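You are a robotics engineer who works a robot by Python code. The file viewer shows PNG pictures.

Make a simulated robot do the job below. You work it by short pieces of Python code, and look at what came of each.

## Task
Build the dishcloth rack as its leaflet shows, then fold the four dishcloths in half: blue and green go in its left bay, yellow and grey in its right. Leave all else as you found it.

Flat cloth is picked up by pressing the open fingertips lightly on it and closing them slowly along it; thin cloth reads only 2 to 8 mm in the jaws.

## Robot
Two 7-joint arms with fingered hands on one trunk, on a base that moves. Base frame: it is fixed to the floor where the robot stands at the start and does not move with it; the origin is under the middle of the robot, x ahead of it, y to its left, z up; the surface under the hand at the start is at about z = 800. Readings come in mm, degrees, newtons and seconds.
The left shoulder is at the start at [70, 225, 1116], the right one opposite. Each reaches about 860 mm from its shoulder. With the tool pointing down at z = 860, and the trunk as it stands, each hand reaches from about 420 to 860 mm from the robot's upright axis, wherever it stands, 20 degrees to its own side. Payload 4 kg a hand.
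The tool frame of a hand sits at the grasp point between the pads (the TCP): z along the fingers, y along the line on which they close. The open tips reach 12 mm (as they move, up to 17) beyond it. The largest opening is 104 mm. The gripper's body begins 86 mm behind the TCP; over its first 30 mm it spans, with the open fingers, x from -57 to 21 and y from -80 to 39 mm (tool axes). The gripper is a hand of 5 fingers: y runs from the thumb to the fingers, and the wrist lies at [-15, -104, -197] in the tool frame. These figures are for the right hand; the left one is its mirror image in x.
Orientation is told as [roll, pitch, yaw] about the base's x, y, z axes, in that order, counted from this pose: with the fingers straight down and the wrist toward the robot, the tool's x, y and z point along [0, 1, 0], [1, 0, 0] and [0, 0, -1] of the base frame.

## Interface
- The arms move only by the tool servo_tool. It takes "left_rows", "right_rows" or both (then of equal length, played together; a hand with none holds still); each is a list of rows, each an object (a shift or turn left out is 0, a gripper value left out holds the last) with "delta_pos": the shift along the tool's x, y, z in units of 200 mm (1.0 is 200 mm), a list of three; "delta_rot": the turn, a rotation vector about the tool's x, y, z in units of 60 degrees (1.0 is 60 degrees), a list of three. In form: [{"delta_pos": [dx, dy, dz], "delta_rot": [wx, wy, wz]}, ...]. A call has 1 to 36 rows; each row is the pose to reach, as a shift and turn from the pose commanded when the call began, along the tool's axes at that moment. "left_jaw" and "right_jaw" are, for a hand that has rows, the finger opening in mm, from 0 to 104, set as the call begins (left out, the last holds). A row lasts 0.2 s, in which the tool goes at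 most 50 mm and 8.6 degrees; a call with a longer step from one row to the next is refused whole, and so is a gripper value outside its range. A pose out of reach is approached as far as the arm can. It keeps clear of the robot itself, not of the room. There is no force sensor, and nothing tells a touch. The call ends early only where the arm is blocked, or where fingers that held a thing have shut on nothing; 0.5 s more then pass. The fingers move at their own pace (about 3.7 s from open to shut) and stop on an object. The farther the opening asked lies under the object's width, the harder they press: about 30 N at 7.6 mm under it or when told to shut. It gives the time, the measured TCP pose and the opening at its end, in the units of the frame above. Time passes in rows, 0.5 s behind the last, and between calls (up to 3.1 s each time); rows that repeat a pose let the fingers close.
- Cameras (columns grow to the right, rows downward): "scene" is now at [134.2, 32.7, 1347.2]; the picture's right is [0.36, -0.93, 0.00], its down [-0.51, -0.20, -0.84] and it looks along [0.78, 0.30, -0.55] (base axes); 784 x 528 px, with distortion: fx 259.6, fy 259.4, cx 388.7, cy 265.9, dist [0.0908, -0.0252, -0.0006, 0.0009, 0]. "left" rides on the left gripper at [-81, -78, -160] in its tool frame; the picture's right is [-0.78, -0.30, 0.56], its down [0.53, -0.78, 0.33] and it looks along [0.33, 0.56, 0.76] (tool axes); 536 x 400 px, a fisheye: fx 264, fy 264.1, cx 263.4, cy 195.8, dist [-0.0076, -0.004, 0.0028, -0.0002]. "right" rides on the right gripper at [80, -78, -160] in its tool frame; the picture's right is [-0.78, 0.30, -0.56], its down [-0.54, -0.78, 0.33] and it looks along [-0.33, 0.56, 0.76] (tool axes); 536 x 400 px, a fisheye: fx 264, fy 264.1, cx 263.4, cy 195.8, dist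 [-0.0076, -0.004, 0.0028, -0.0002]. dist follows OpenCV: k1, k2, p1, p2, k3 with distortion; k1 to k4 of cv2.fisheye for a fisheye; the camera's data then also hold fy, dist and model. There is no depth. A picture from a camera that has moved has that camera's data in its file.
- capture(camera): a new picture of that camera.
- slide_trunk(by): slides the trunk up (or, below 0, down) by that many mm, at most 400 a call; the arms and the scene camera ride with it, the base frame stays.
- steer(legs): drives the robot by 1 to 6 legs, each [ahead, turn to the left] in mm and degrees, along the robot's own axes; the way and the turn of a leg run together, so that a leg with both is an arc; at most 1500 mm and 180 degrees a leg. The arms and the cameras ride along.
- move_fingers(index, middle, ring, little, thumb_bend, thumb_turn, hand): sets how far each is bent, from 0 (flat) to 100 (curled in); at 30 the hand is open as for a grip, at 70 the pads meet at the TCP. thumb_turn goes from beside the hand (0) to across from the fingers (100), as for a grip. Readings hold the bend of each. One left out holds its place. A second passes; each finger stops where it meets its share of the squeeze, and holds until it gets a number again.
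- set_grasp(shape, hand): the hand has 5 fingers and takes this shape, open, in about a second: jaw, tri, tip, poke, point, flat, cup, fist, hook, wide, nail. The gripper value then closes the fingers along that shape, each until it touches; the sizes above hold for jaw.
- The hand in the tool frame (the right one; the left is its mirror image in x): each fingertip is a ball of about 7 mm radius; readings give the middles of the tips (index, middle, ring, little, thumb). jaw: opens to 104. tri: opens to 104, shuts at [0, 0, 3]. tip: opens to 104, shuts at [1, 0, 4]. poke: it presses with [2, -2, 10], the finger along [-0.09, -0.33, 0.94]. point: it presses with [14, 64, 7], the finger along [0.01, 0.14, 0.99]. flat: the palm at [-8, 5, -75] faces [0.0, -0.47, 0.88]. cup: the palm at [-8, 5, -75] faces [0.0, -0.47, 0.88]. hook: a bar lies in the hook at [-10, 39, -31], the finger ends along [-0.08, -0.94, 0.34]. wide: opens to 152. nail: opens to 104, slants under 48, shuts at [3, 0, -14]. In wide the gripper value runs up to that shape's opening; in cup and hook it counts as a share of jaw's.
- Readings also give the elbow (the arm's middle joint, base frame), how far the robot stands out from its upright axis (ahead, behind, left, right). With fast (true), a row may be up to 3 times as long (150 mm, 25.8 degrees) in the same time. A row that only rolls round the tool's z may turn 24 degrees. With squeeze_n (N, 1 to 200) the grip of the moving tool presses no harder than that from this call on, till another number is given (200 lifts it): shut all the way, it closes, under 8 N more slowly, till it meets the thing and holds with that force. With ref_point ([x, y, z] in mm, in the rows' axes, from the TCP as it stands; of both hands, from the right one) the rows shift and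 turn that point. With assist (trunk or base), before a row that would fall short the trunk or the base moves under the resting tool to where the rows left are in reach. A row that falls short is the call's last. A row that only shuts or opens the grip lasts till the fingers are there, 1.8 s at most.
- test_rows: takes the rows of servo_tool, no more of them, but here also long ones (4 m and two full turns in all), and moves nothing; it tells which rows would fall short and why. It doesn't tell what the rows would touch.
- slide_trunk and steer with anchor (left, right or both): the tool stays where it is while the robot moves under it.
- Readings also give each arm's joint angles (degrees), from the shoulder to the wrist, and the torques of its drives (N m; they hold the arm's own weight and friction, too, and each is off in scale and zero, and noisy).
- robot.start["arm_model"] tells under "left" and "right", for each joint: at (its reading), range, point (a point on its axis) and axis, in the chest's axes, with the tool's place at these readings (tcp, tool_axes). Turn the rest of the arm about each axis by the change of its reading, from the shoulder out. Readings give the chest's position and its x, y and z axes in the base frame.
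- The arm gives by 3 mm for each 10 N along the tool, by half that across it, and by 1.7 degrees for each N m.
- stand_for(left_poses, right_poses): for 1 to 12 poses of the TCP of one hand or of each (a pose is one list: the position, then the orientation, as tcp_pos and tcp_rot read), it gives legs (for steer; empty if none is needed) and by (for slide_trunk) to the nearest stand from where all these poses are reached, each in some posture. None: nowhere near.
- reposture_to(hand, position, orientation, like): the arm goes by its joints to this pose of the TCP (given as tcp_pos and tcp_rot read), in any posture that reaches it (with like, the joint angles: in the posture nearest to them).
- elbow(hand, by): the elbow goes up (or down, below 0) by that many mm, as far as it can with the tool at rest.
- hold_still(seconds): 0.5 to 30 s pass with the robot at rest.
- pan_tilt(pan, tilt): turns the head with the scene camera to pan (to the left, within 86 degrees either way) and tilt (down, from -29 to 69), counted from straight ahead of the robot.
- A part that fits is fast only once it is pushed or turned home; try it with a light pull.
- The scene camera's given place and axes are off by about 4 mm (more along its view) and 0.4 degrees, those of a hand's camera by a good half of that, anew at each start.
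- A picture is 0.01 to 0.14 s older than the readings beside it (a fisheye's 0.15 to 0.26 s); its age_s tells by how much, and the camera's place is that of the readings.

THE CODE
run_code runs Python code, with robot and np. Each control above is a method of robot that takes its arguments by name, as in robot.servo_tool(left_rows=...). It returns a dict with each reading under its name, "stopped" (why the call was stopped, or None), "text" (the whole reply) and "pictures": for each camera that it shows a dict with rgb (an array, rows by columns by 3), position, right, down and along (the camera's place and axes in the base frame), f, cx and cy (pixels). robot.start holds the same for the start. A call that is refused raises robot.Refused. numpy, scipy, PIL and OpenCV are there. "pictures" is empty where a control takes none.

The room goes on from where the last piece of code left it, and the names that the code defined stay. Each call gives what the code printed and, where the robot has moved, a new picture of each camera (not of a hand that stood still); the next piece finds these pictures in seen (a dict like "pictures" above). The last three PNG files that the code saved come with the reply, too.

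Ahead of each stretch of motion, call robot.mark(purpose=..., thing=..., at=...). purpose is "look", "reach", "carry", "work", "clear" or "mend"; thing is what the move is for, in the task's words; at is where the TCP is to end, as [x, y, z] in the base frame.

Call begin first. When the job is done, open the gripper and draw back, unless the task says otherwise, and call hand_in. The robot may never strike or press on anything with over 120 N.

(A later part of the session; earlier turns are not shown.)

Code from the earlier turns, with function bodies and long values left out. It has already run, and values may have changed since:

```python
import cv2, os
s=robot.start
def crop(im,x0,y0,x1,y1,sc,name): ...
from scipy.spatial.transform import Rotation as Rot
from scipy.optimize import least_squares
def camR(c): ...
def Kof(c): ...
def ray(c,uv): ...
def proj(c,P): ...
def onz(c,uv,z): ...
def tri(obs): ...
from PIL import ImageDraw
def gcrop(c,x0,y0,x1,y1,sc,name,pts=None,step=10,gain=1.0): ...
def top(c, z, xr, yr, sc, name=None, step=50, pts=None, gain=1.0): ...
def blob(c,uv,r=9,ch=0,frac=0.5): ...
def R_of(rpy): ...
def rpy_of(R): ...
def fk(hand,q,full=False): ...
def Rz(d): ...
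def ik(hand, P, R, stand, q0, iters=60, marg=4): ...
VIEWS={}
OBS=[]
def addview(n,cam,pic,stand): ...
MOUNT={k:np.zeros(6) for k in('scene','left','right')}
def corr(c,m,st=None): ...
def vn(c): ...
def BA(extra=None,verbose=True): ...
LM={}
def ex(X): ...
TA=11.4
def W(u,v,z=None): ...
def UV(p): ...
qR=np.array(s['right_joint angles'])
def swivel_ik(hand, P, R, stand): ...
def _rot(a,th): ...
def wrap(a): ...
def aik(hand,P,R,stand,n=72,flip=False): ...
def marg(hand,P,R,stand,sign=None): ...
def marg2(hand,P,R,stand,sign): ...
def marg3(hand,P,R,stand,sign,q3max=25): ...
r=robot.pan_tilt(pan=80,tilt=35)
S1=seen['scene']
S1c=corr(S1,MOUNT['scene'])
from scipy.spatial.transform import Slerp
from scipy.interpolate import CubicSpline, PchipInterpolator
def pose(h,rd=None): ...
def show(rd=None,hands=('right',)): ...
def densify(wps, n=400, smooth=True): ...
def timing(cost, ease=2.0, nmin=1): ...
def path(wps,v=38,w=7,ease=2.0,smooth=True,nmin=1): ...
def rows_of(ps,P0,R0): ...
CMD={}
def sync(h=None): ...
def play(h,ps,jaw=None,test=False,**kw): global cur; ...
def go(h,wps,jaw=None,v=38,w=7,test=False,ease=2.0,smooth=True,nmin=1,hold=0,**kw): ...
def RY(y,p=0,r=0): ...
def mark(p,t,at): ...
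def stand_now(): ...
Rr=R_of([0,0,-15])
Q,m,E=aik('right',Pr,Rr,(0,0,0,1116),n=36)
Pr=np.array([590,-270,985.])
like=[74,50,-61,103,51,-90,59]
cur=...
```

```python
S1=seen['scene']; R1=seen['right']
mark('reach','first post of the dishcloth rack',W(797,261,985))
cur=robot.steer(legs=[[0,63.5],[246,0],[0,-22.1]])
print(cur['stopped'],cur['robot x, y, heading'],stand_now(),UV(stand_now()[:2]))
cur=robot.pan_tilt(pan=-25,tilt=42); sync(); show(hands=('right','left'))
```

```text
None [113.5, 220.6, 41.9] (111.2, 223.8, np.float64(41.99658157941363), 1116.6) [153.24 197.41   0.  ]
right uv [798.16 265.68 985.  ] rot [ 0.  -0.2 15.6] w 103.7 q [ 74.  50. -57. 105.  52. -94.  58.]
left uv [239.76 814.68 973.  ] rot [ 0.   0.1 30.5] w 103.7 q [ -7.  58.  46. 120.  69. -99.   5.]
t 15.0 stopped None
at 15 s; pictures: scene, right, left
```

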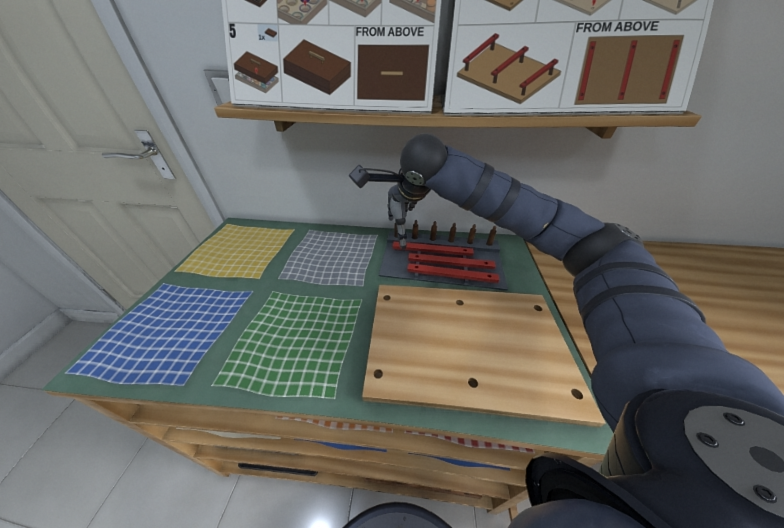

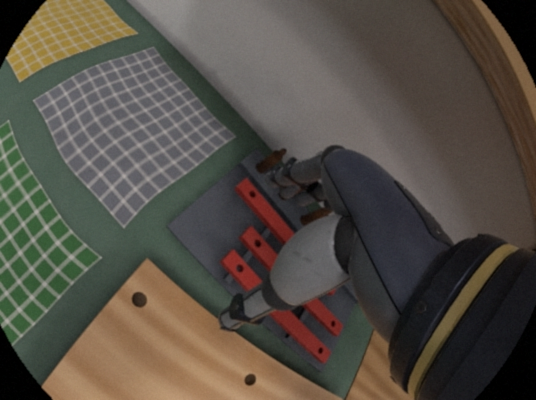

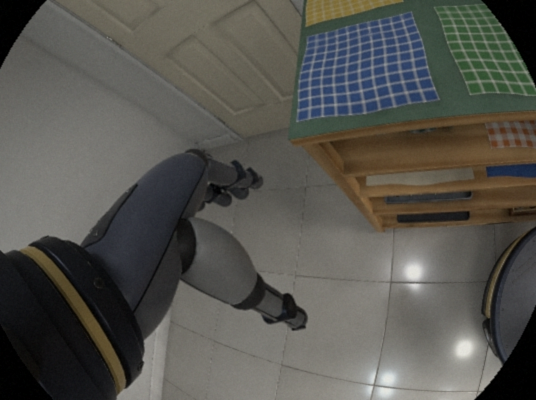

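```python
S2=seen['scene'];R2=seen['right'];L2=seen['left']
addview('S1','scene',S1,0);addview('R1','right',R1,0);addview('S2','scene',S2,1);addview('R2','right',R2,1)
def C(v): cam,pic,_=VIEWS[v]; return corr(pic,MOUNT[cam])
def hole_obs(v,k,dia,sig=0.2,ch=0,add=True):
    c=C(v); uv=proj(c,LM[k]); d=np.linalg.norm(LM[k]-c['position']); rad=dia/2/d*c['f']
    cc,ax,ct=blob(c,uv,r=rad*1.35+2.5,ch=ch)
    # centre of the contour laid back on its plane (removes perspective bias)
    q=onz(c,ct,LM[k][2]); hull=cv2.convexHull(q[:,:2].astype(np.float32)); m=cv2.moments(hull)
    cen=np.array([m['m10']/m['m00'],m['m01']/m['m00'],LM[k][2]]); cc=proj(c,cen)
    print(v,k,'dpx',cc-uv,'dia %.1f'%(2*np.sqrt(m['m00']/np.pi)))
    if add:
        OBS[:]=[o for o in OBS if not(o[0]==v and o[1]==k)]; OBS.append((v,k,cc,sig))
for k in('FL','FM','NL','NM'): hole_obs('S1',k,17.5)
hole_obs('R1','FR',17.5,0.3)
for k in('FL','FM','FR','NL','NM','NR'): hole_obs('S2',k,17.5)
for k in('FL','FM'): hole_obs('R2',k,17.5)
for k in('r1L','r1R','r2L','r2R','r3L'): hole_obs('R2',k,9)
gcrop(R2,150,130,370,390,4.5,'a.png',pts=proj(C('R2'),np.array(list(LM.values()))),gain=1.5)
gcrop(S2,370,205,520,300,8,'b.png',pts=proj(C('S2'),np.array(list(LM.values()))),gain=1.5)
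gcrop(S2,440,0,720,120,4.5,'c.png',gain=1.3,step=0)
```

```text
S1 FL dpx [0.33 0.57] dia 18.6
S1 FM dpx [0.31 0.55] dia 17.5
S1 NL dpx [0.33 0.58] dia 18.5
S1 NM dpx [0.27 0.36] dia 17.4
R1 FR dpx [ 0.36 -0.25] dia 17.8
S2 FL dpx [0.03 0.23] dia 17.9
S2 FM dpx [0.23 0.26] dia 17.5
S2 FR dpx [0.24 0.31] dia 17.4
S2 NL dpx [0.33 0.24] dia 18.3
S2 NM dpx [0.39 0.36] dia 18.1
S2 NR dpx [0.56 0.42] dia 18.0
R2 FL dpx [-0.61  0.5 ] dia 18.3
R2 FM dpx [-0.08  0.77] dia 17.9
R2 r1L dpx [-0.28  0.38] dia 10.3
R2 r1R dpx [0.09 0.55] dia 10.4
R2 r2L dpx [-0.14  0.15] dia 10.2
R2 r2R dpx [-0.31  0.78] dia 10.6
R2 r3L dpx [-0.3  -0.08] dia 10.2
at 15 s; pictures: a.png, b.png, c.png
```

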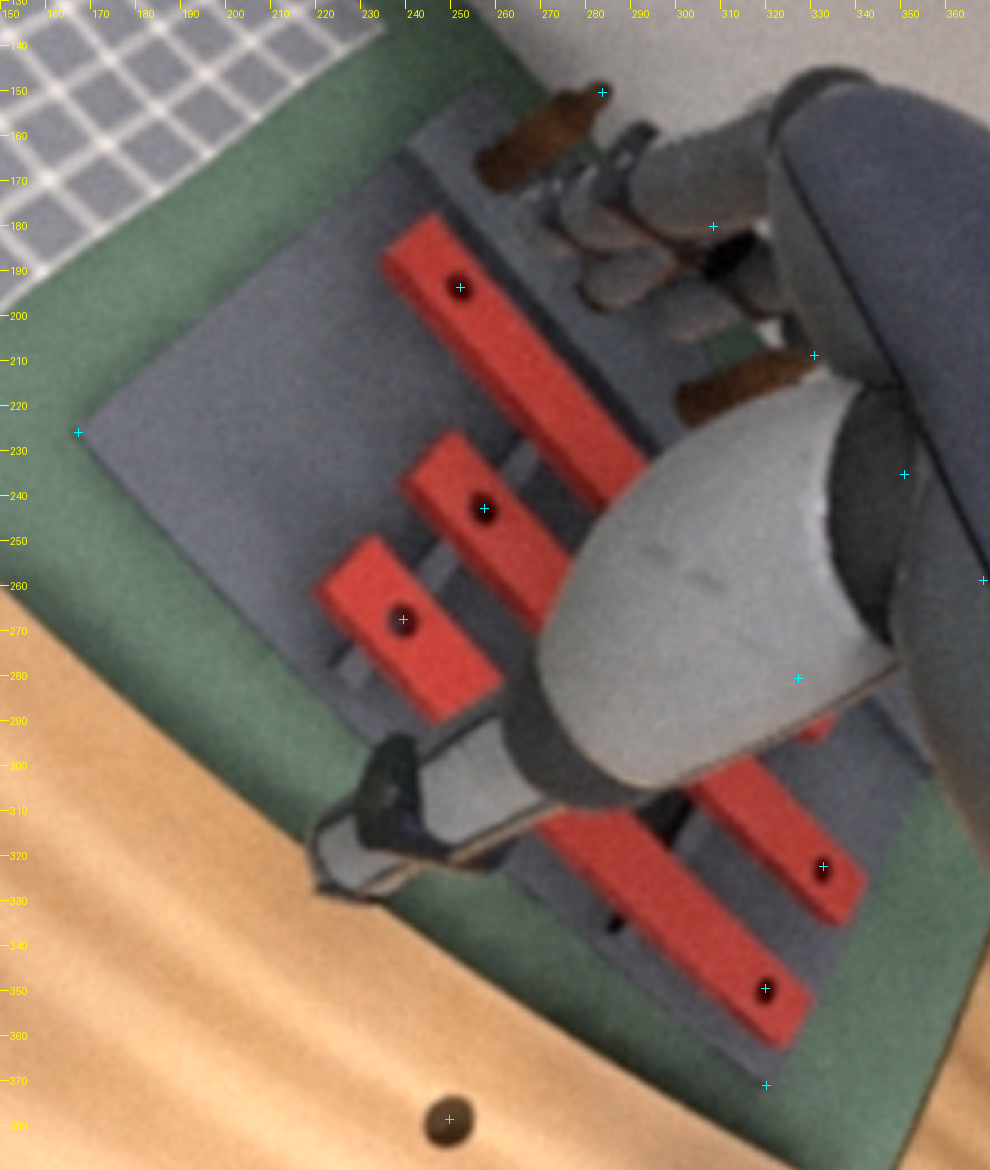

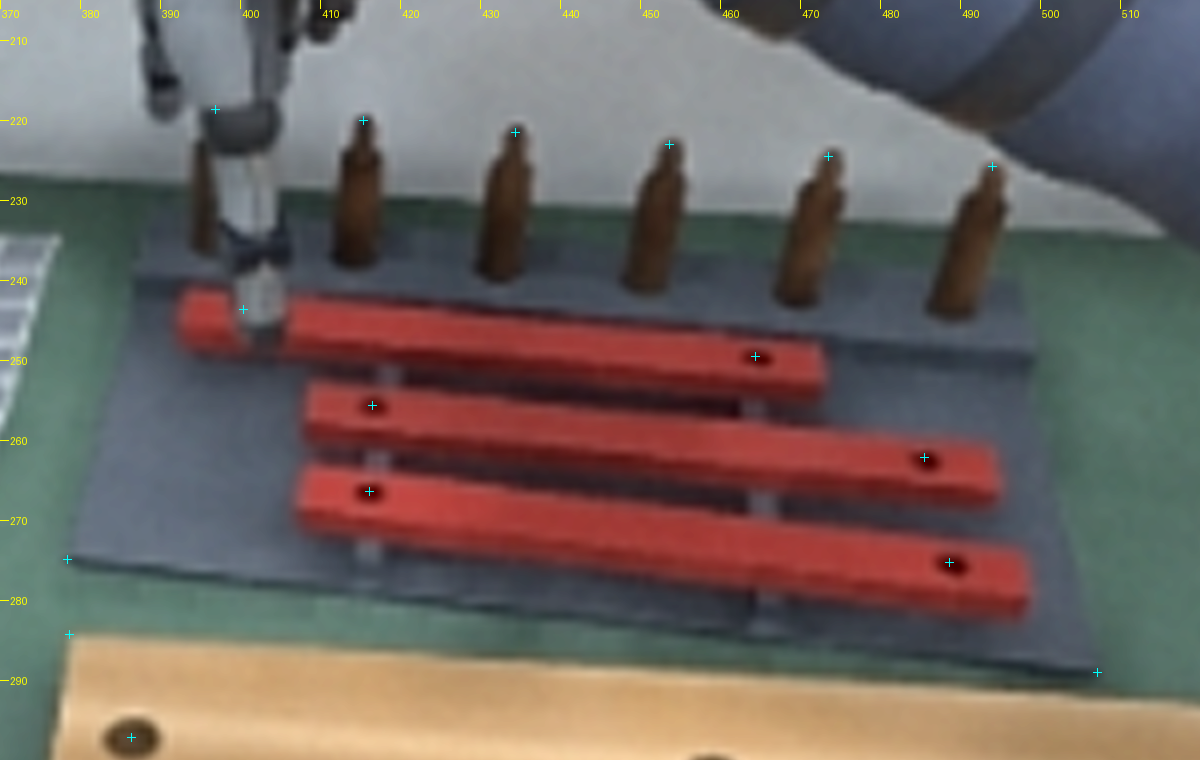

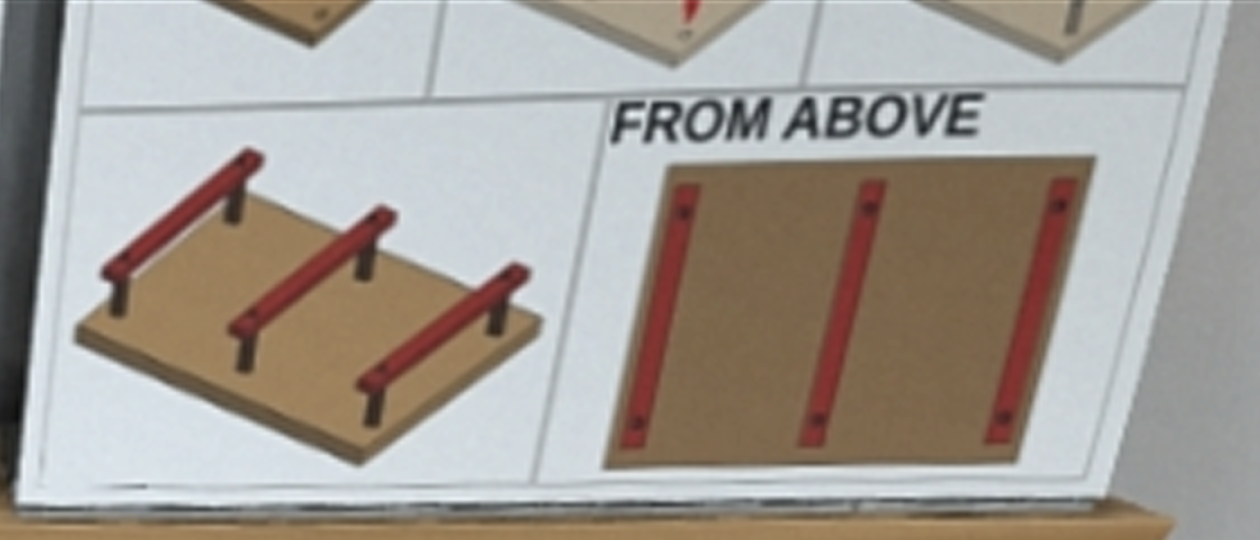

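```python
for k,uv in {'p2t':(415.4,220.3),'p3t':(434.5,221.6),'p4t':(453.8,223.0),'p5t':(473.9,224.6),'p6t':(494.4,226.0)}.items(): OBS.append(('S2',k,np.array(uv),0.4))
OBS.append(('S0','p4t',np.array([403.5,242.9]),0.4)); OBS.append(('R2','p1t',np.array([283.5,150.5]),0.5))
for k in('r1L','r1R','r2L','r2R','r3R'): hole_obs('S2',k,9,0.3)
def ex(X):
    r=[]
    for g in (['FL','FM','FR','NL','NM','NR','bFL'],['r1L','r1R','r2L','r2R','r3L','r3R'],['p1t','p2t','p3t','p4t','p5t','p6t'],['trayNL','trayNR']):
        z=np.array([X[k][2] for k in g]); r+=list((z-z.mean())/0.1)
    return np.array(r)
BA(ex,False); print(MOUNT)
for k in LM: print(k,UV(LM[k]))
mark('reach','first post of the dishcloth rack',LM['p1t']+[0,0,-28])
cur=robot.set_grasp(shape='tri',hand='right'); print(cur['right_fingertips'],cur['right_bend'])
tgt=LM['p1t']+W(-25,0,25)
go('right',[(tgt,RY(8))],test=True)
go('right',[(tgt,RY(8)),(LM['p1t']+[0,0,-30],RY(8))],test=True)
```

```text
S2 r1L dpx [0.07 0.16] dia 11.7
S2 r1R dpx [0.39 0.21] dia 11.2
S2 r2L dpx [-0.   -2.18] dia 26.9
S2 r2R dpx [0.22 0.31] dia 11.4
S2 r3R dpx [ 0.07 -2.08] dia 27.1
{'scene': array([-2.27, -1.96,  2.96, -0.24, -0.1 , -0.09]), 'left': array([ 0.92,  0.32, -1.86, -0.01, -0.21, -0.42]), 'right': array([ 0.22,  2.23,  2.45, -0.05,  0.09,  0.12])}
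FL [724.84 284.41 819.73]
FM [728.3   99.25 819.78]
FR [731.8  -85.78 819.74]
NL [525.11 280.81 819.75]
NM [528.13  95.81 819.77]
NR [531.58 -89.18 819.76]
bFL [768.66 310.5  819.78]
p1t [1005.89  280.85  882.31]
p2t [1002.49  221.12  882.31]
p3t [999.85 161.24 882.31]
p5t [993.56  41.83 882.32]
p6t [991.34 -18.2  882.32]
r1L [845.27 210.84 826.23]
r1R [828.5   11.33 826.24]
r2L [894.37 210.73 826.26]
r2R [882.91  10.88 826.24]
r3L [949.05 263.99 826.24]
r3R [940.92  64.3  826.25]
trayNL [824.19 318.94 801.32]
trayNR [805.28 -38.42 801.32]
p4t [997.17 101.56 882.31]
[[7.6, 57.5, 3.0], [-9.4, 59.1, 3.1], [-24.8, -8.3, -50.5], [-35.6, -9.3, -54.6], [0.3, -58.7, 2.2]] [31.0, 30.0, 92.0, 92.0, 30.0, 97.0]
every row is in reach
right fingertips at the last pose, as now bent (base frame): [[958.0, 496.0, 904.0], [965.0, 480.0, 903.0], [907.0, 443.0, 957.0], [908.0, 432.0, 963.0], [850.0, 450.0, 905.0]]
every row is in reach
right fingertips at the last pose, as now bent (base frame): [[983.0, 501.0, 849.0], [989.0, 485.0, 848.0], [931.0, 448.0, 902.0], [933.0, 437.0, 908.0], [875.0, 454.0, 850.0]]
at 16 s; pictures: scene
```

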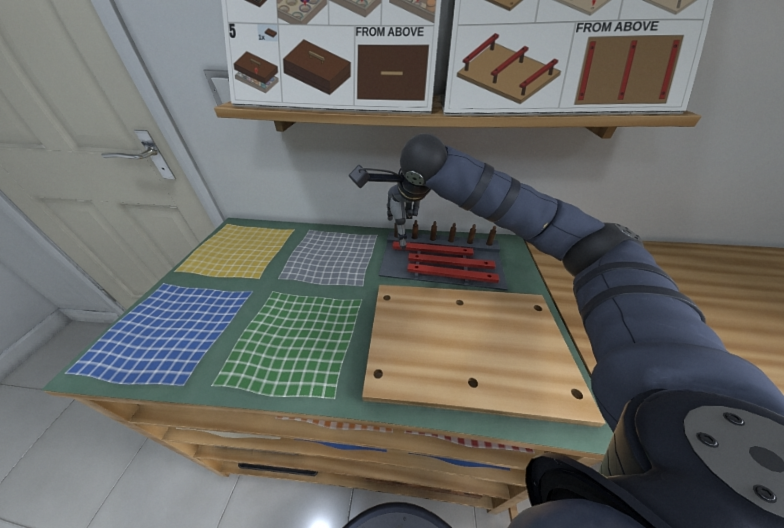

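```python
OBS[:]=[o for o in OBS if not(o[0]=='S2' and o[1] in('r2L','r3R'))]
BA(ex,False)
go('right',[(W(870,274,915),RY(11)),(W(994,281,900),RY(8))],jaw=40)
show(); print(cur['right_fingertips'],cur['right_joint torques'], UV(CMD['right'][0]))
R3=cur['pictures']['right']; addview('R3','right',R3,1)
gcrop(R3,170,150,370,330,5.5,'a.png',pts=proj(C('R3'),np.array(list(LM.values()))),gain=1.7)
```

```text
right uv [994.14 281.45 899.6 ] rot [0.2 0.  8. ] w 39.6 q [ 77.  30. -61.  46.  45. -68.  37.]
t 18.2 stopped None
[[8.1, 27.0, 4.0], [-9.5, 27.0, 3.9], [-25.0, -7.1, -54.2], [-36.9, -7.8, -61.9], [0.3, -27.3, 3.0]] [18.93, 1.71, 5.02, 3.02, -0.56, 0.71, 0.14] [994. 281. 900.]
Traceback (most recent call last):
  File "code18", line 6, in <module>
    R3=cur['pictures']['right']; addview('R3','right',R3,1)
       ~~~~~~~~~~~~~~~^^^^^^^^^
KeyError: 'right'
at 18 s; pictures: scene, right
```

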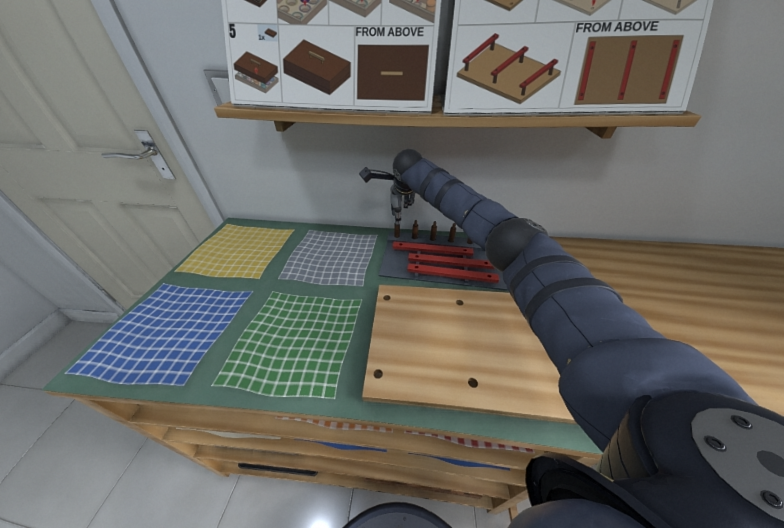

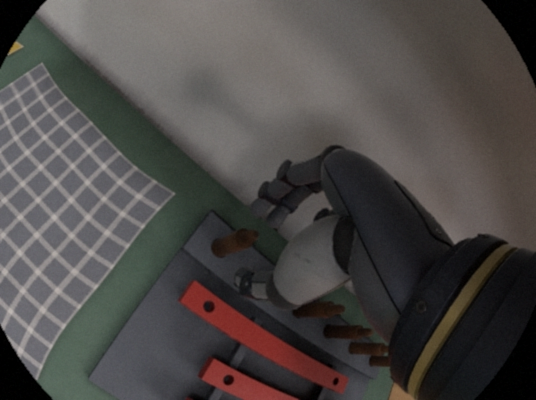

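```python
def cap(cam='right',n=3):
    ps=[robot.capture(camera=cam)['pictures'][cam] for _ in range(n)]
    d=dict(ps[-1]); d['rgb']=np.mean([p['rgb'].astype(np.float32) for p in ps],0).round().astype(np.uint8); return d
R3=seen['right']; addview('R3','right',R3,1)
for k in('r3L','r2L'): hole_obs('R3',k,9,0.15)
hole_obs('R3','r3R',9,0.4)
def post_outline(c,top,ax=(0,0,1),r=8,rt=4.5,lt=14,L=66,n=40):
    ax=np.array(ax,float); ax/=np.linalg.norm(ax); e1=np.cross(ax,[1,0,0]); e1/=np.linalg.norm(e1); e2=np.cross(ax,e1)
    a=np.linspace(0,2*np.pi,n,endpoint=False); ring=np.outer(np.cos(a),e1)+np.outer(np.sin(a),e2)
    return [proj(c,top-ax*d+ring*rr) for d,rr in((0,rt),(lt,rt),(lt,r),(L,r))]
def overlay(c,box,sc,name,polys,gain=1.7,pts=None):
    I=gcrop(c,*box,sc,None,gain=gain,pts=pts); d=ImageDraw.Draw(I)
    for p in polys:
        for x,y in p: 
            x,y=(x-box[0])*sc,(y-box[1])*sc; d.ellipse([x-.8,y-.8,x+.8,y+.8],fill=(0,255,255))
    if name: I.save(name)
    return I
gcrop(R3,195,205,285,280,12,'a.png',gain=2.5)
overlay(C('R3'),(195,205,285,280),12,'b.png',post_outline(C('R3'),LM['p1t']),gain=2.5)
gcrop(R3,280,280,400,380,9,'c.png',gain=2.5,pts=proj(C('R3'),np.array(list(LM.values()))))
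```

```text
R3 r3L dpx [-0.19 -0.47] dia 10.5
R3 r2L dpx [-0.09 -0.69] dia 10.7
R3 r3R dpx [-0.2 -0.6] dia 10.1
at 18 s; pictures: a.png, b.png, c.png
```

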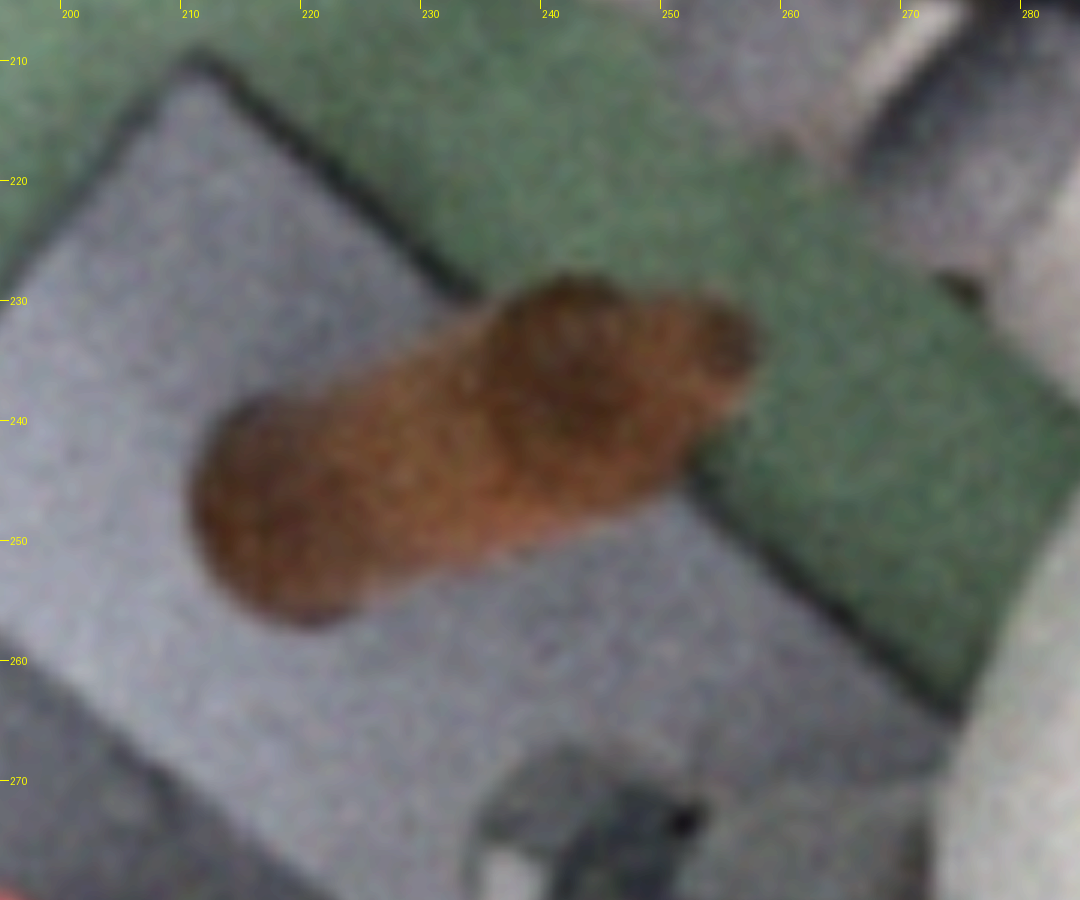

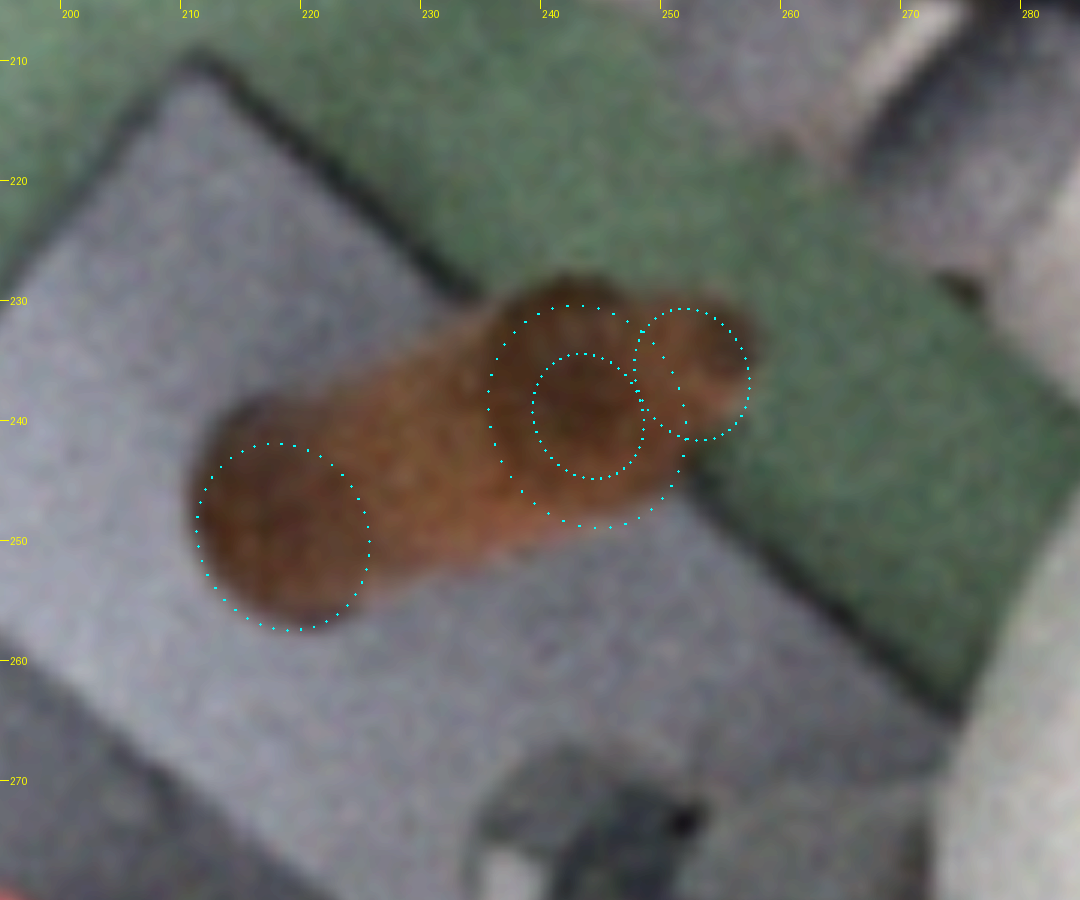

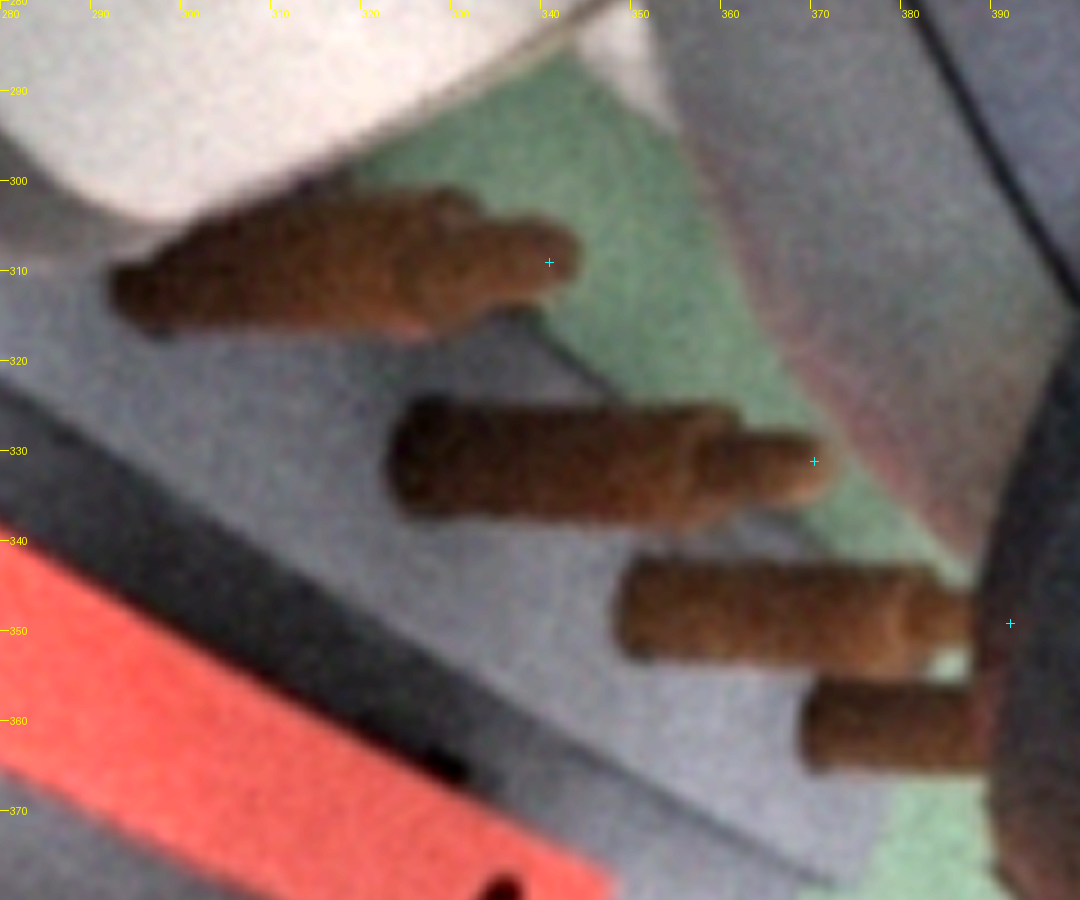

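```python
from scipy.ndimage import map_coordinates, gaussian_filter
def brown(im):
    f=gaussian_filter(im.astype(float),(0.5,0.5,0)); 
    return f
def ring(cen,ax,r,n=48):
    ax=np.array(ax,float); ax/=np.linalg.norm(ax); e1=np.cross(ax,[1,0,0]); e1/=np.linalg.norm(e1); e2=np.cross(ax,e1)
    a=np.linspace(0,2*np.pi,n,endpoint=False); return cen+r*(np.outer(np.cos(a),e1)+np.outer(np.sin(a),e2))
def hull(p): return p[cv2.convexHull(p.astype(np.float32),returnPoints=False).ravel()]
def sdf_poly(poly,pts):
    a=poly; b=np.roll(poly,-1,0); ab=b-a; ap=pts[:,None]-a[None]
    t=np.clip((ap*ab).sum(2)/np.maximum((ab*ab).sum(1),1e-12),0,1); d=np.linalg.norm(ap-t[...,None]*ab,axis=2).min(1)
    cr=ab[None,:,0]*ap[...,1]-ab[None,:,1]*ap[...,0]; ins=(cr>=0).all(1)|(cr<=0).all(1)
    return np.where(ins,-d,d)
def post_polys(c,sh,ax,r=9,rt=5,lt=16,L=50,ch=2.5,chb=0,hb=0):
    # sh: centre of the shoulder; L: length of the body below it
    ax=np.array(ax,float); ax=ax/np.linalg.norm(ax)
    body=np.vstack([ring(sh,ax,r),ring(sh-ax*(L-hb),ax,r),ring(sh-ax*L,ax,r-chb)])
    ten=np.vstack([ring(sh,ax,rt),ring(sh+ax*(lt-ch),ax,rt),ring(sh+ax*lt,ax,rt-ch)])
    return [hull(proj(c,body)),hull(proj(c,ten))]
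def sdf(polys,pts): return np.min([sdf_poly(p,pts) for p in polys],0)
def edge_pts(c,polys,step=1.0,R=3.0,minc=10,keep=None):
    f=brown(c['rgb']); out=[]
    for ip,p in enumerate(polys):
        q=np.vstack([p,p[:1]]); s_=np.r_[0,np.cumsum(np.linalg.norm(np.diff(q,axis=0),axis=1))]
        ss=np.arange(0,s_[-1],step); P=np.c_[np.interp(ss,s_,q[:,0]),np.interp(ss,s_,q[:,1])]
        T=np.roll(P,-1,0)-np.roll(P,1,0); N=np.c_[T[:,1],-T[:,0]]; N/=np.linalg.norm(N,axis=1)[:,None]
        if ((P-P.mean(0))*N).sum()<0: N=-N
        for a,n in zip(P,N):
            if len(polys)>1 and sdf([o for j,o in enumerate(polys) if j!=ip],(a+n*1.5)[None])[0]<1.0: continue
            if keep is not None and not keep(a): continue
            tt=np.linspace(-R,R,25); X=a+np.outer(tt,n)
            if X.min()<1 or X[:,0].max()>f.shape[1]-2 or X[:,1].max()>f.shape[0]-2: continue
            v=np.stack([map_coordinates(f[...,k],[X[:,1],X[:,0]],order=1) for k in range(3)],1)
            i_,o_=v[:4].mean(0),v[-4:].mean(0); d=o_-i_
            if np.linalg.norm(d)<minc: continue
            al=(v-i_)@d/(d@d); out.append(a+n*(R-np.trapezoid(np.clip(al,-0.1,1.1),tt)))
    return np.array(out).reshape(-1,2)
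PO={k:np.r_[LM[k+'t'][:2]] for k in('p1','p2','p3','p4','p5','p6')}
use=[('R3','p1'),('R3','p3'),('L0','p1'),('L0','p2'),('L0','p3'),('R0','p5'),('R0','p6'),('S2','p2'),('S2','p3'),('S2','p4'),('S2','p5'),('S2','p6'),('S1','p1'),('S1','p2'),('S0','p1'),('S0','p4')]
ks=list(PO); x=np.r_[np.concatenate([PO[k] for k in ks]),867,816,9,5,16]
def pp(x,v,k): i=ks.index(k); return post_polys(C(v),np.r_[x[2*i:2*i+2],x[12]],[0,0,1],x[14],x[15],x[16],x[12]-x[13])
for it in range(3):
    E_={(v,k):edge_pts(C(v),pp(x,v,k),R=3 if v[0]=='R' else 2.2) for v,k in use}
    rr=least_squares(lambda x:np.concatenate([sdf(pp(x,v,k),E_[v,k])*(1 if v=='R3' else 0.4) for v,k in use]),x,loss='soft_l1',f_scale=0.3,diff_step=1e-5); x=rr.x
print(x[12:],np.std(rr.fun))
for i,k in enumerate(ks): PO[k]=x[2*i:2*i+2].copy(); print(k,UV(PO[k]))
overlay(C('R3'),(195,205,285,280),12,'b.png',[E_['R3','p1']]+pp(x,'R3','p1'),gain=2.5)
```

```text
[867.71 815.41   8.71   4.77  16.66] 0.2861085784808152
p1 [1007.49  281.54    0.  ]
p2 [1005.09  221.17    0.  ]
p3 [1001.11  161.27    0.  ]
p4 [997.33 101.95   0.  ]
p5 [994.63  41.99   0.  ]
p6 [991.24 -17.91   0.  ]
at 18 s; pictures: b.png
```

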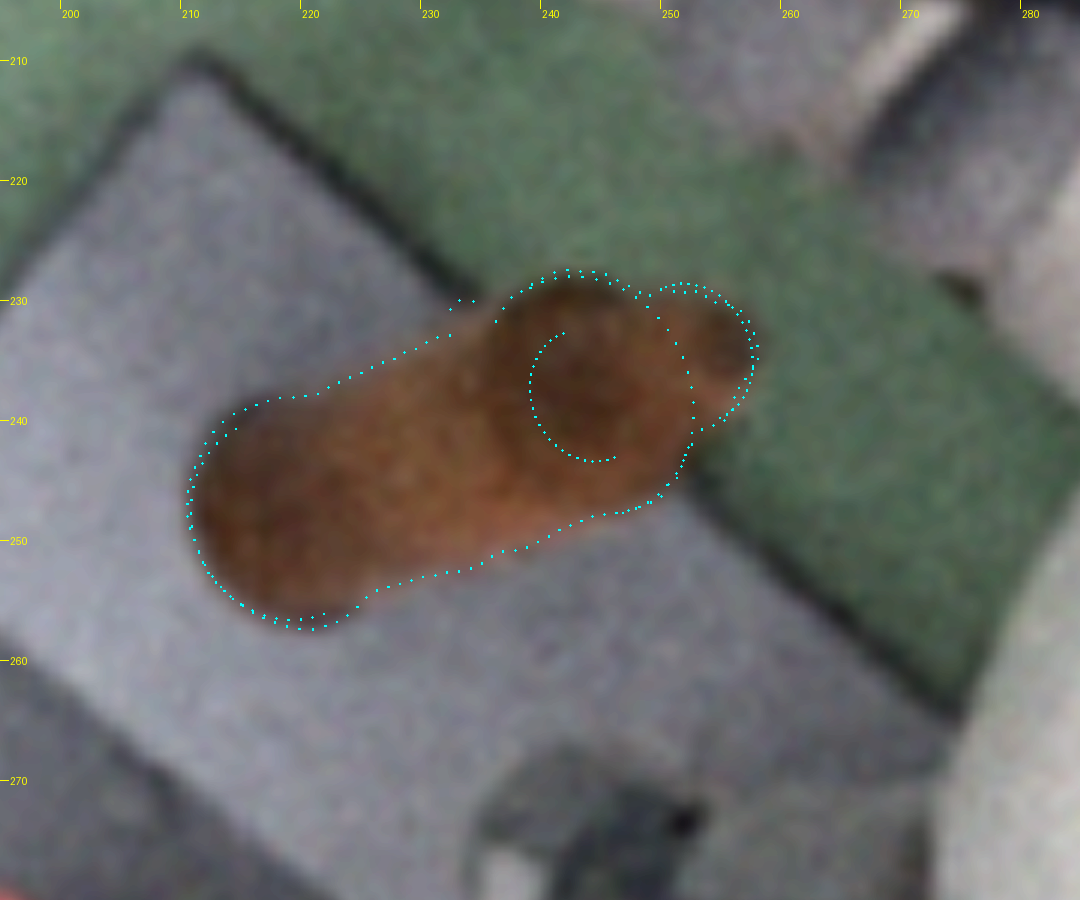

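```python
GOFF=np.array([-0.4,1.3,0])   # where a post's axis lies in the tri grip (tool frame)
def grip_pos(xy,z,R): 
    p=np.r_[xy,z]-R@GOFF; p[2]=z; return p
Rg=RY(8); g=grip_pos(PO['p1'],850,Rg)
mark('reach','first post of the dishcloth rack',g)
go('right',[(g+[0,0,35],Rg),(g,Rg)],jaw=34,v=20)
show()
R4=cap(); addview('R4','right',R4,1)
play('right',[CMD['right']],jaw=0,squeeze_n=30)
show(); print(cur['right_fingertips'],cur['right_joint torques'])
R5=cap(); addview('R5','right',R5,1)
def P_(k,z=867.7): return np.r_[PO[k],z]
overlay(C('R4'),(195,205,300,290),10,'a.png',post_polys(C('R4'),P_('p1'),[0,0,1],8.5,4.8,16.6,52.3),gain=2.5)
overlay(C('R5'),(195,205,300,290),10,'b.png',post_polys(C('R5'),P_('p1'),[0,0,1],8.5,4.8,16.6,52.3),gain=2.5)
```

```text
right uv [1006.03  282.22  849.6 ] rot [0.2 0.  8. ] w 33.5 q [ 74.  26. -60.  38.  44. -60.  35.]
t 19.6 stopped None
right uv [1006.09  282.    849.9 ] rot [0.2 0.  7.9] w 9.0 q [ 74.  26. -60.  38.  44. -60.  35.]
t 21.3 stopped None
[[7.9, 7.0, 2.3], [-10.0, 11.0, 3.6], [-25.1, -7.1, -60.2], [-36.5, -7.3, -67.1], [1.7, -13.2, 1.4]] [19.66, 1.47, 4.47, 2.77, -0.4, 0.65, 0.12]
at 21 s; pictures: scene, right, a.png, b.png
```

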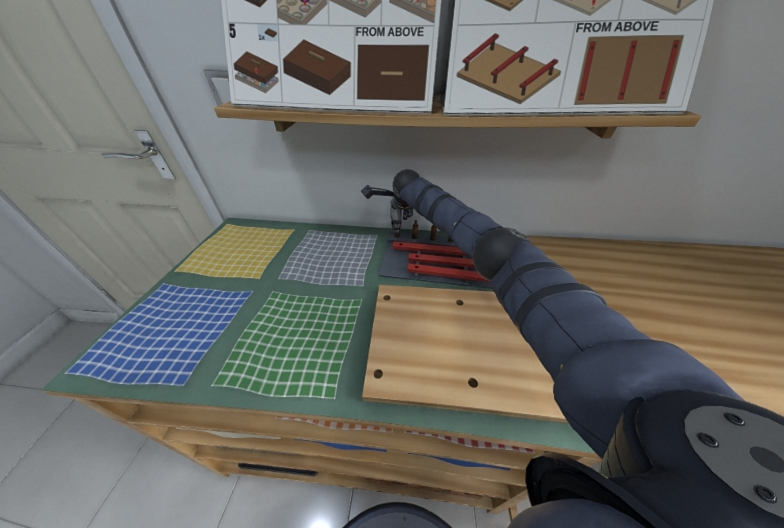

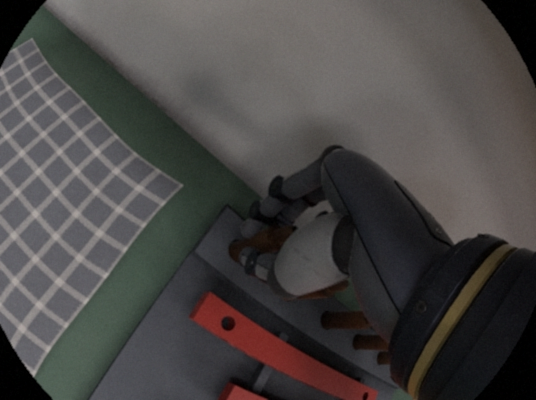

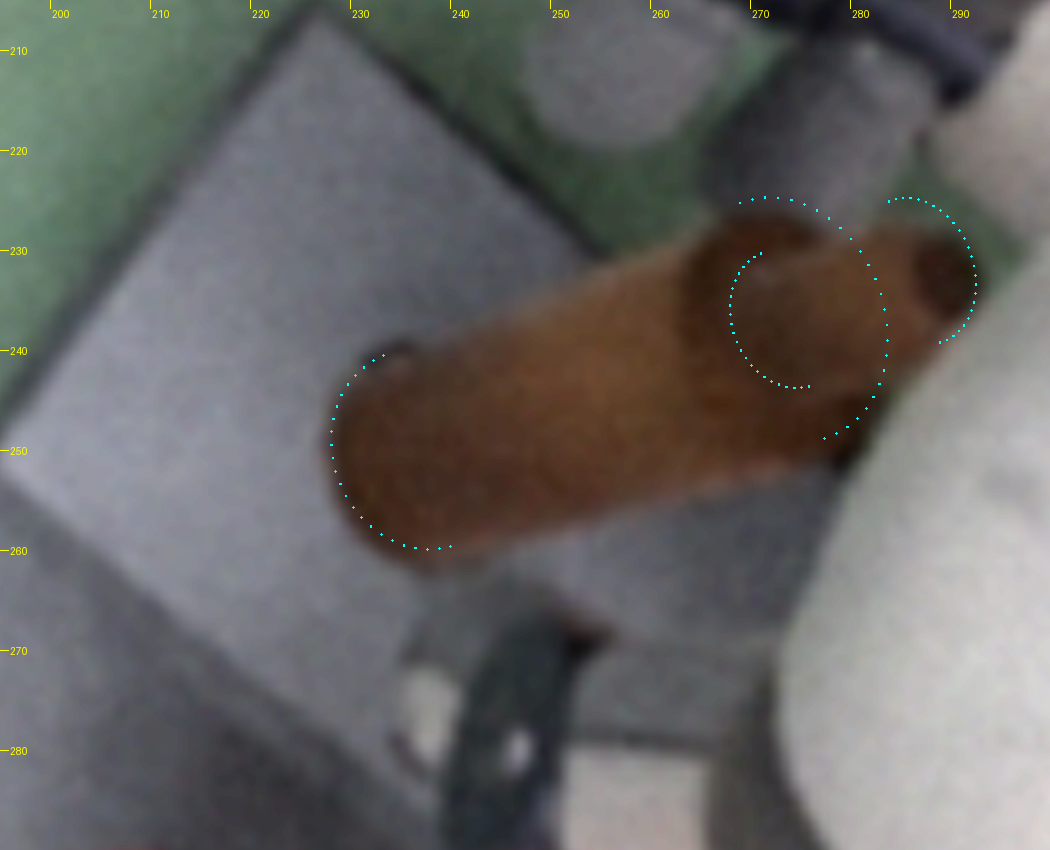

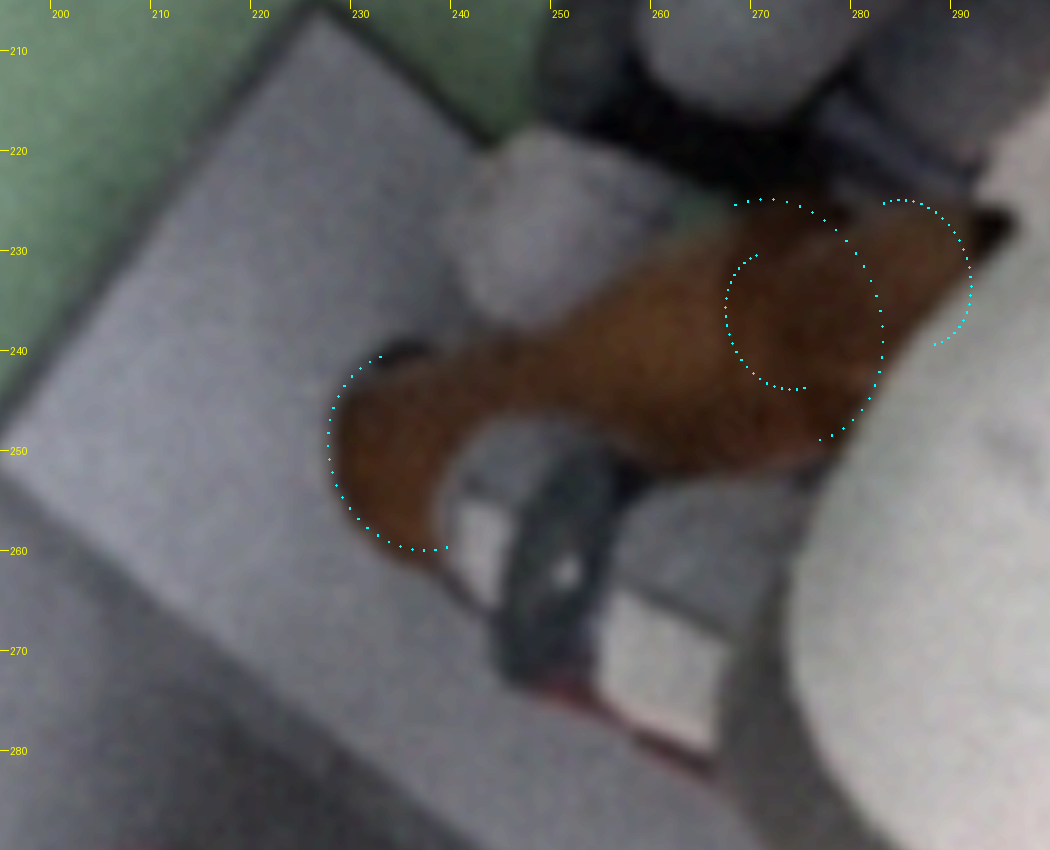

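```python
mark('carry','first post to the far left hole of the board',np.r_[LM['FL'][:2],880])
go('right',[(g+[0,0,40],Rg)],v=10)
show(); print(cur['right_fingertips'],cur['right_joint torques'])
R6=cap(); addview('R6','right',R6,1); rd6=cur
d=pose('right')[0]-g
overlay(C('R6'),(205,205,310,290),10,'a.png',post_polys(C('R6'),P_('p1')+d,[0,0,1],8.5,4.8,16.6,64),gain=2.5)
gcrop(R6,205,205,310,290,10,'b.png',gain=3)
```

```text
right uv [1005.93  281.73  889.6 ] rot [0.2 0.  7.9] w 5.0 q [ 77.  27. -59.  40.  44. -65.  34.]
t 23.2 stopped None
[[6.4, -2.5, 0.6], [-9.2, 16.0, 5.6], [-24.8, -3.9, -66.0], [-36.6, -5.0, -70.4], [-2.0, -9.1, 1.2]] [19.82, 0.98, 4.39, 2.53, -0.46, 0.71, 0.1]
at 23 s; pictures: scene, right, a.png, b.png
```

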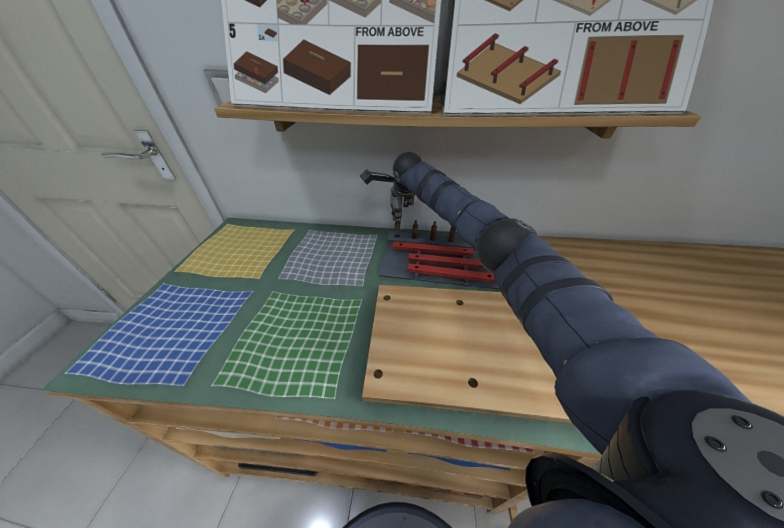

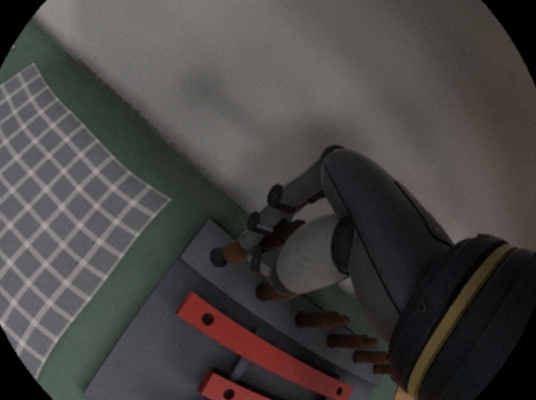

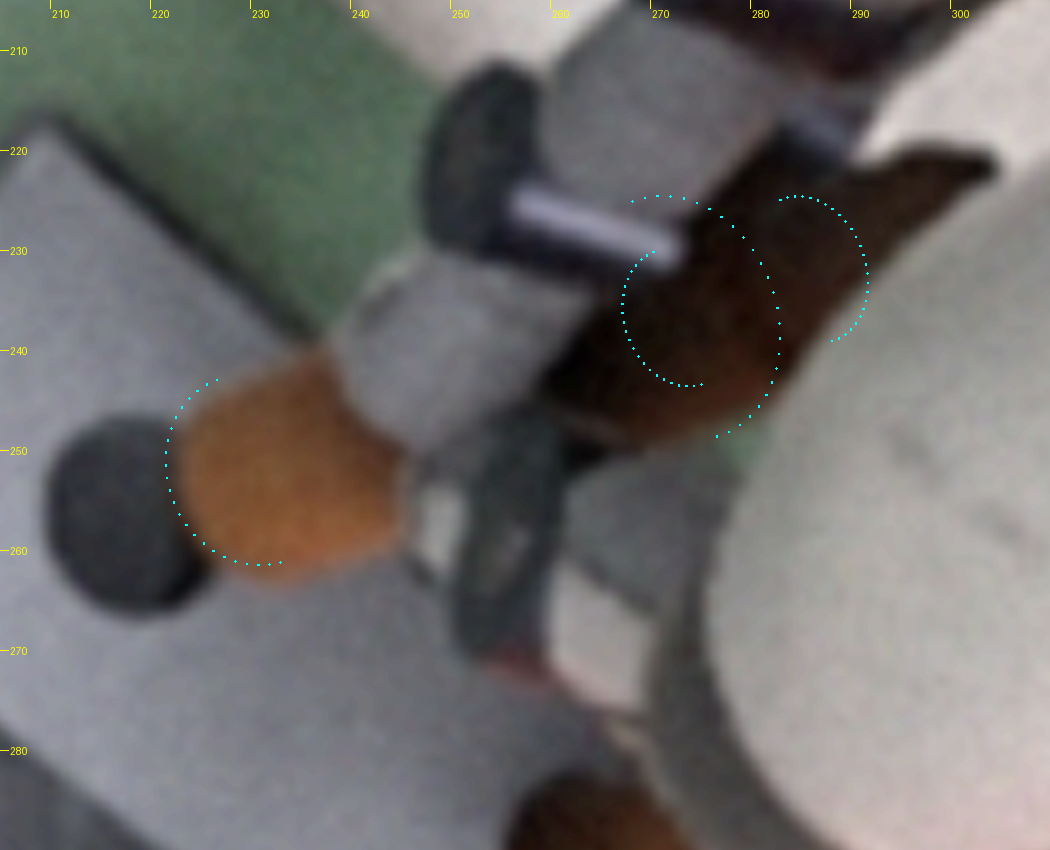

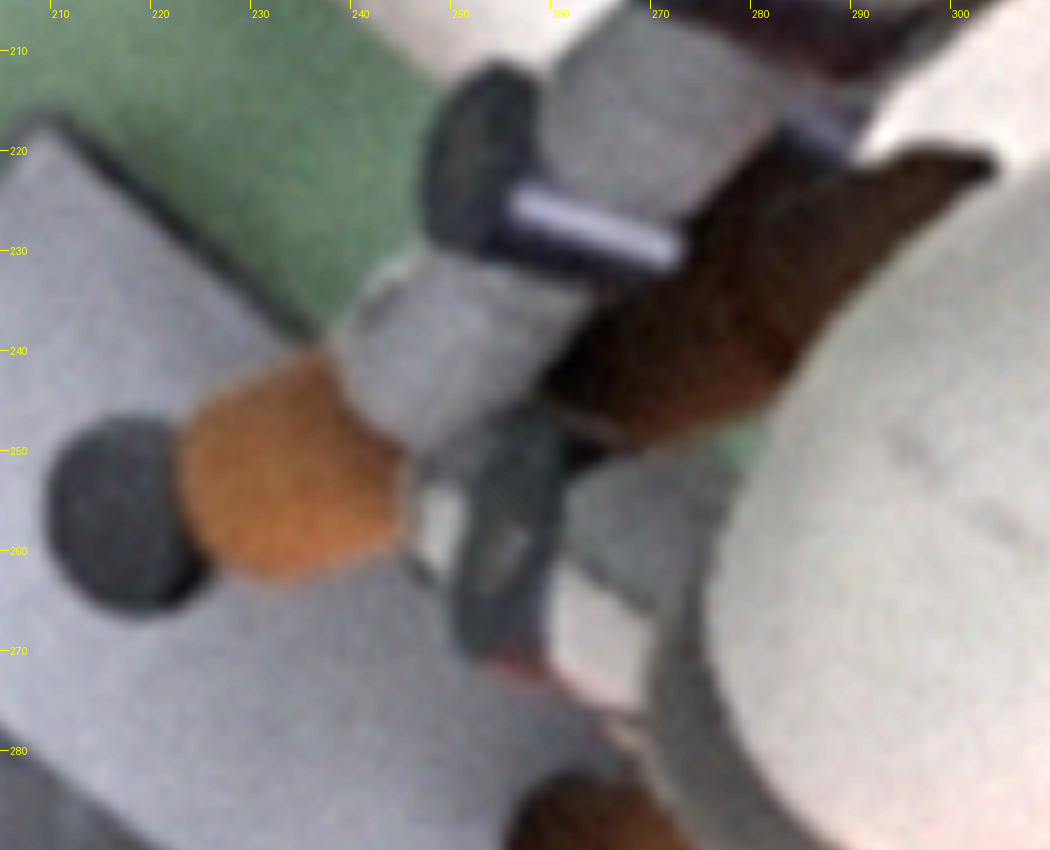

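```python
rr=robot.capture(camera='right'); print(rr.get('t'),rr.get('right_fingertips'),rr.get('right_bend'),rr.get('right_grip_width'))
R7=cap(); addview('R7','right',R7,1)
print(np.abs(R7['rgb'][200:290,205:310].astype(float)-R6['rgb'][200:290,205:310]).mean())
gcrop(R7,205,205,310,290,10,'b.png',gain=3)
Ss=cap('scene',4); gcrop(Ss,375,190,435,250,14,'a.png',gain=1.8)
```

```text
None None None None
1.4704761904761905
at 23 s; pictures: b.png, a.png
```

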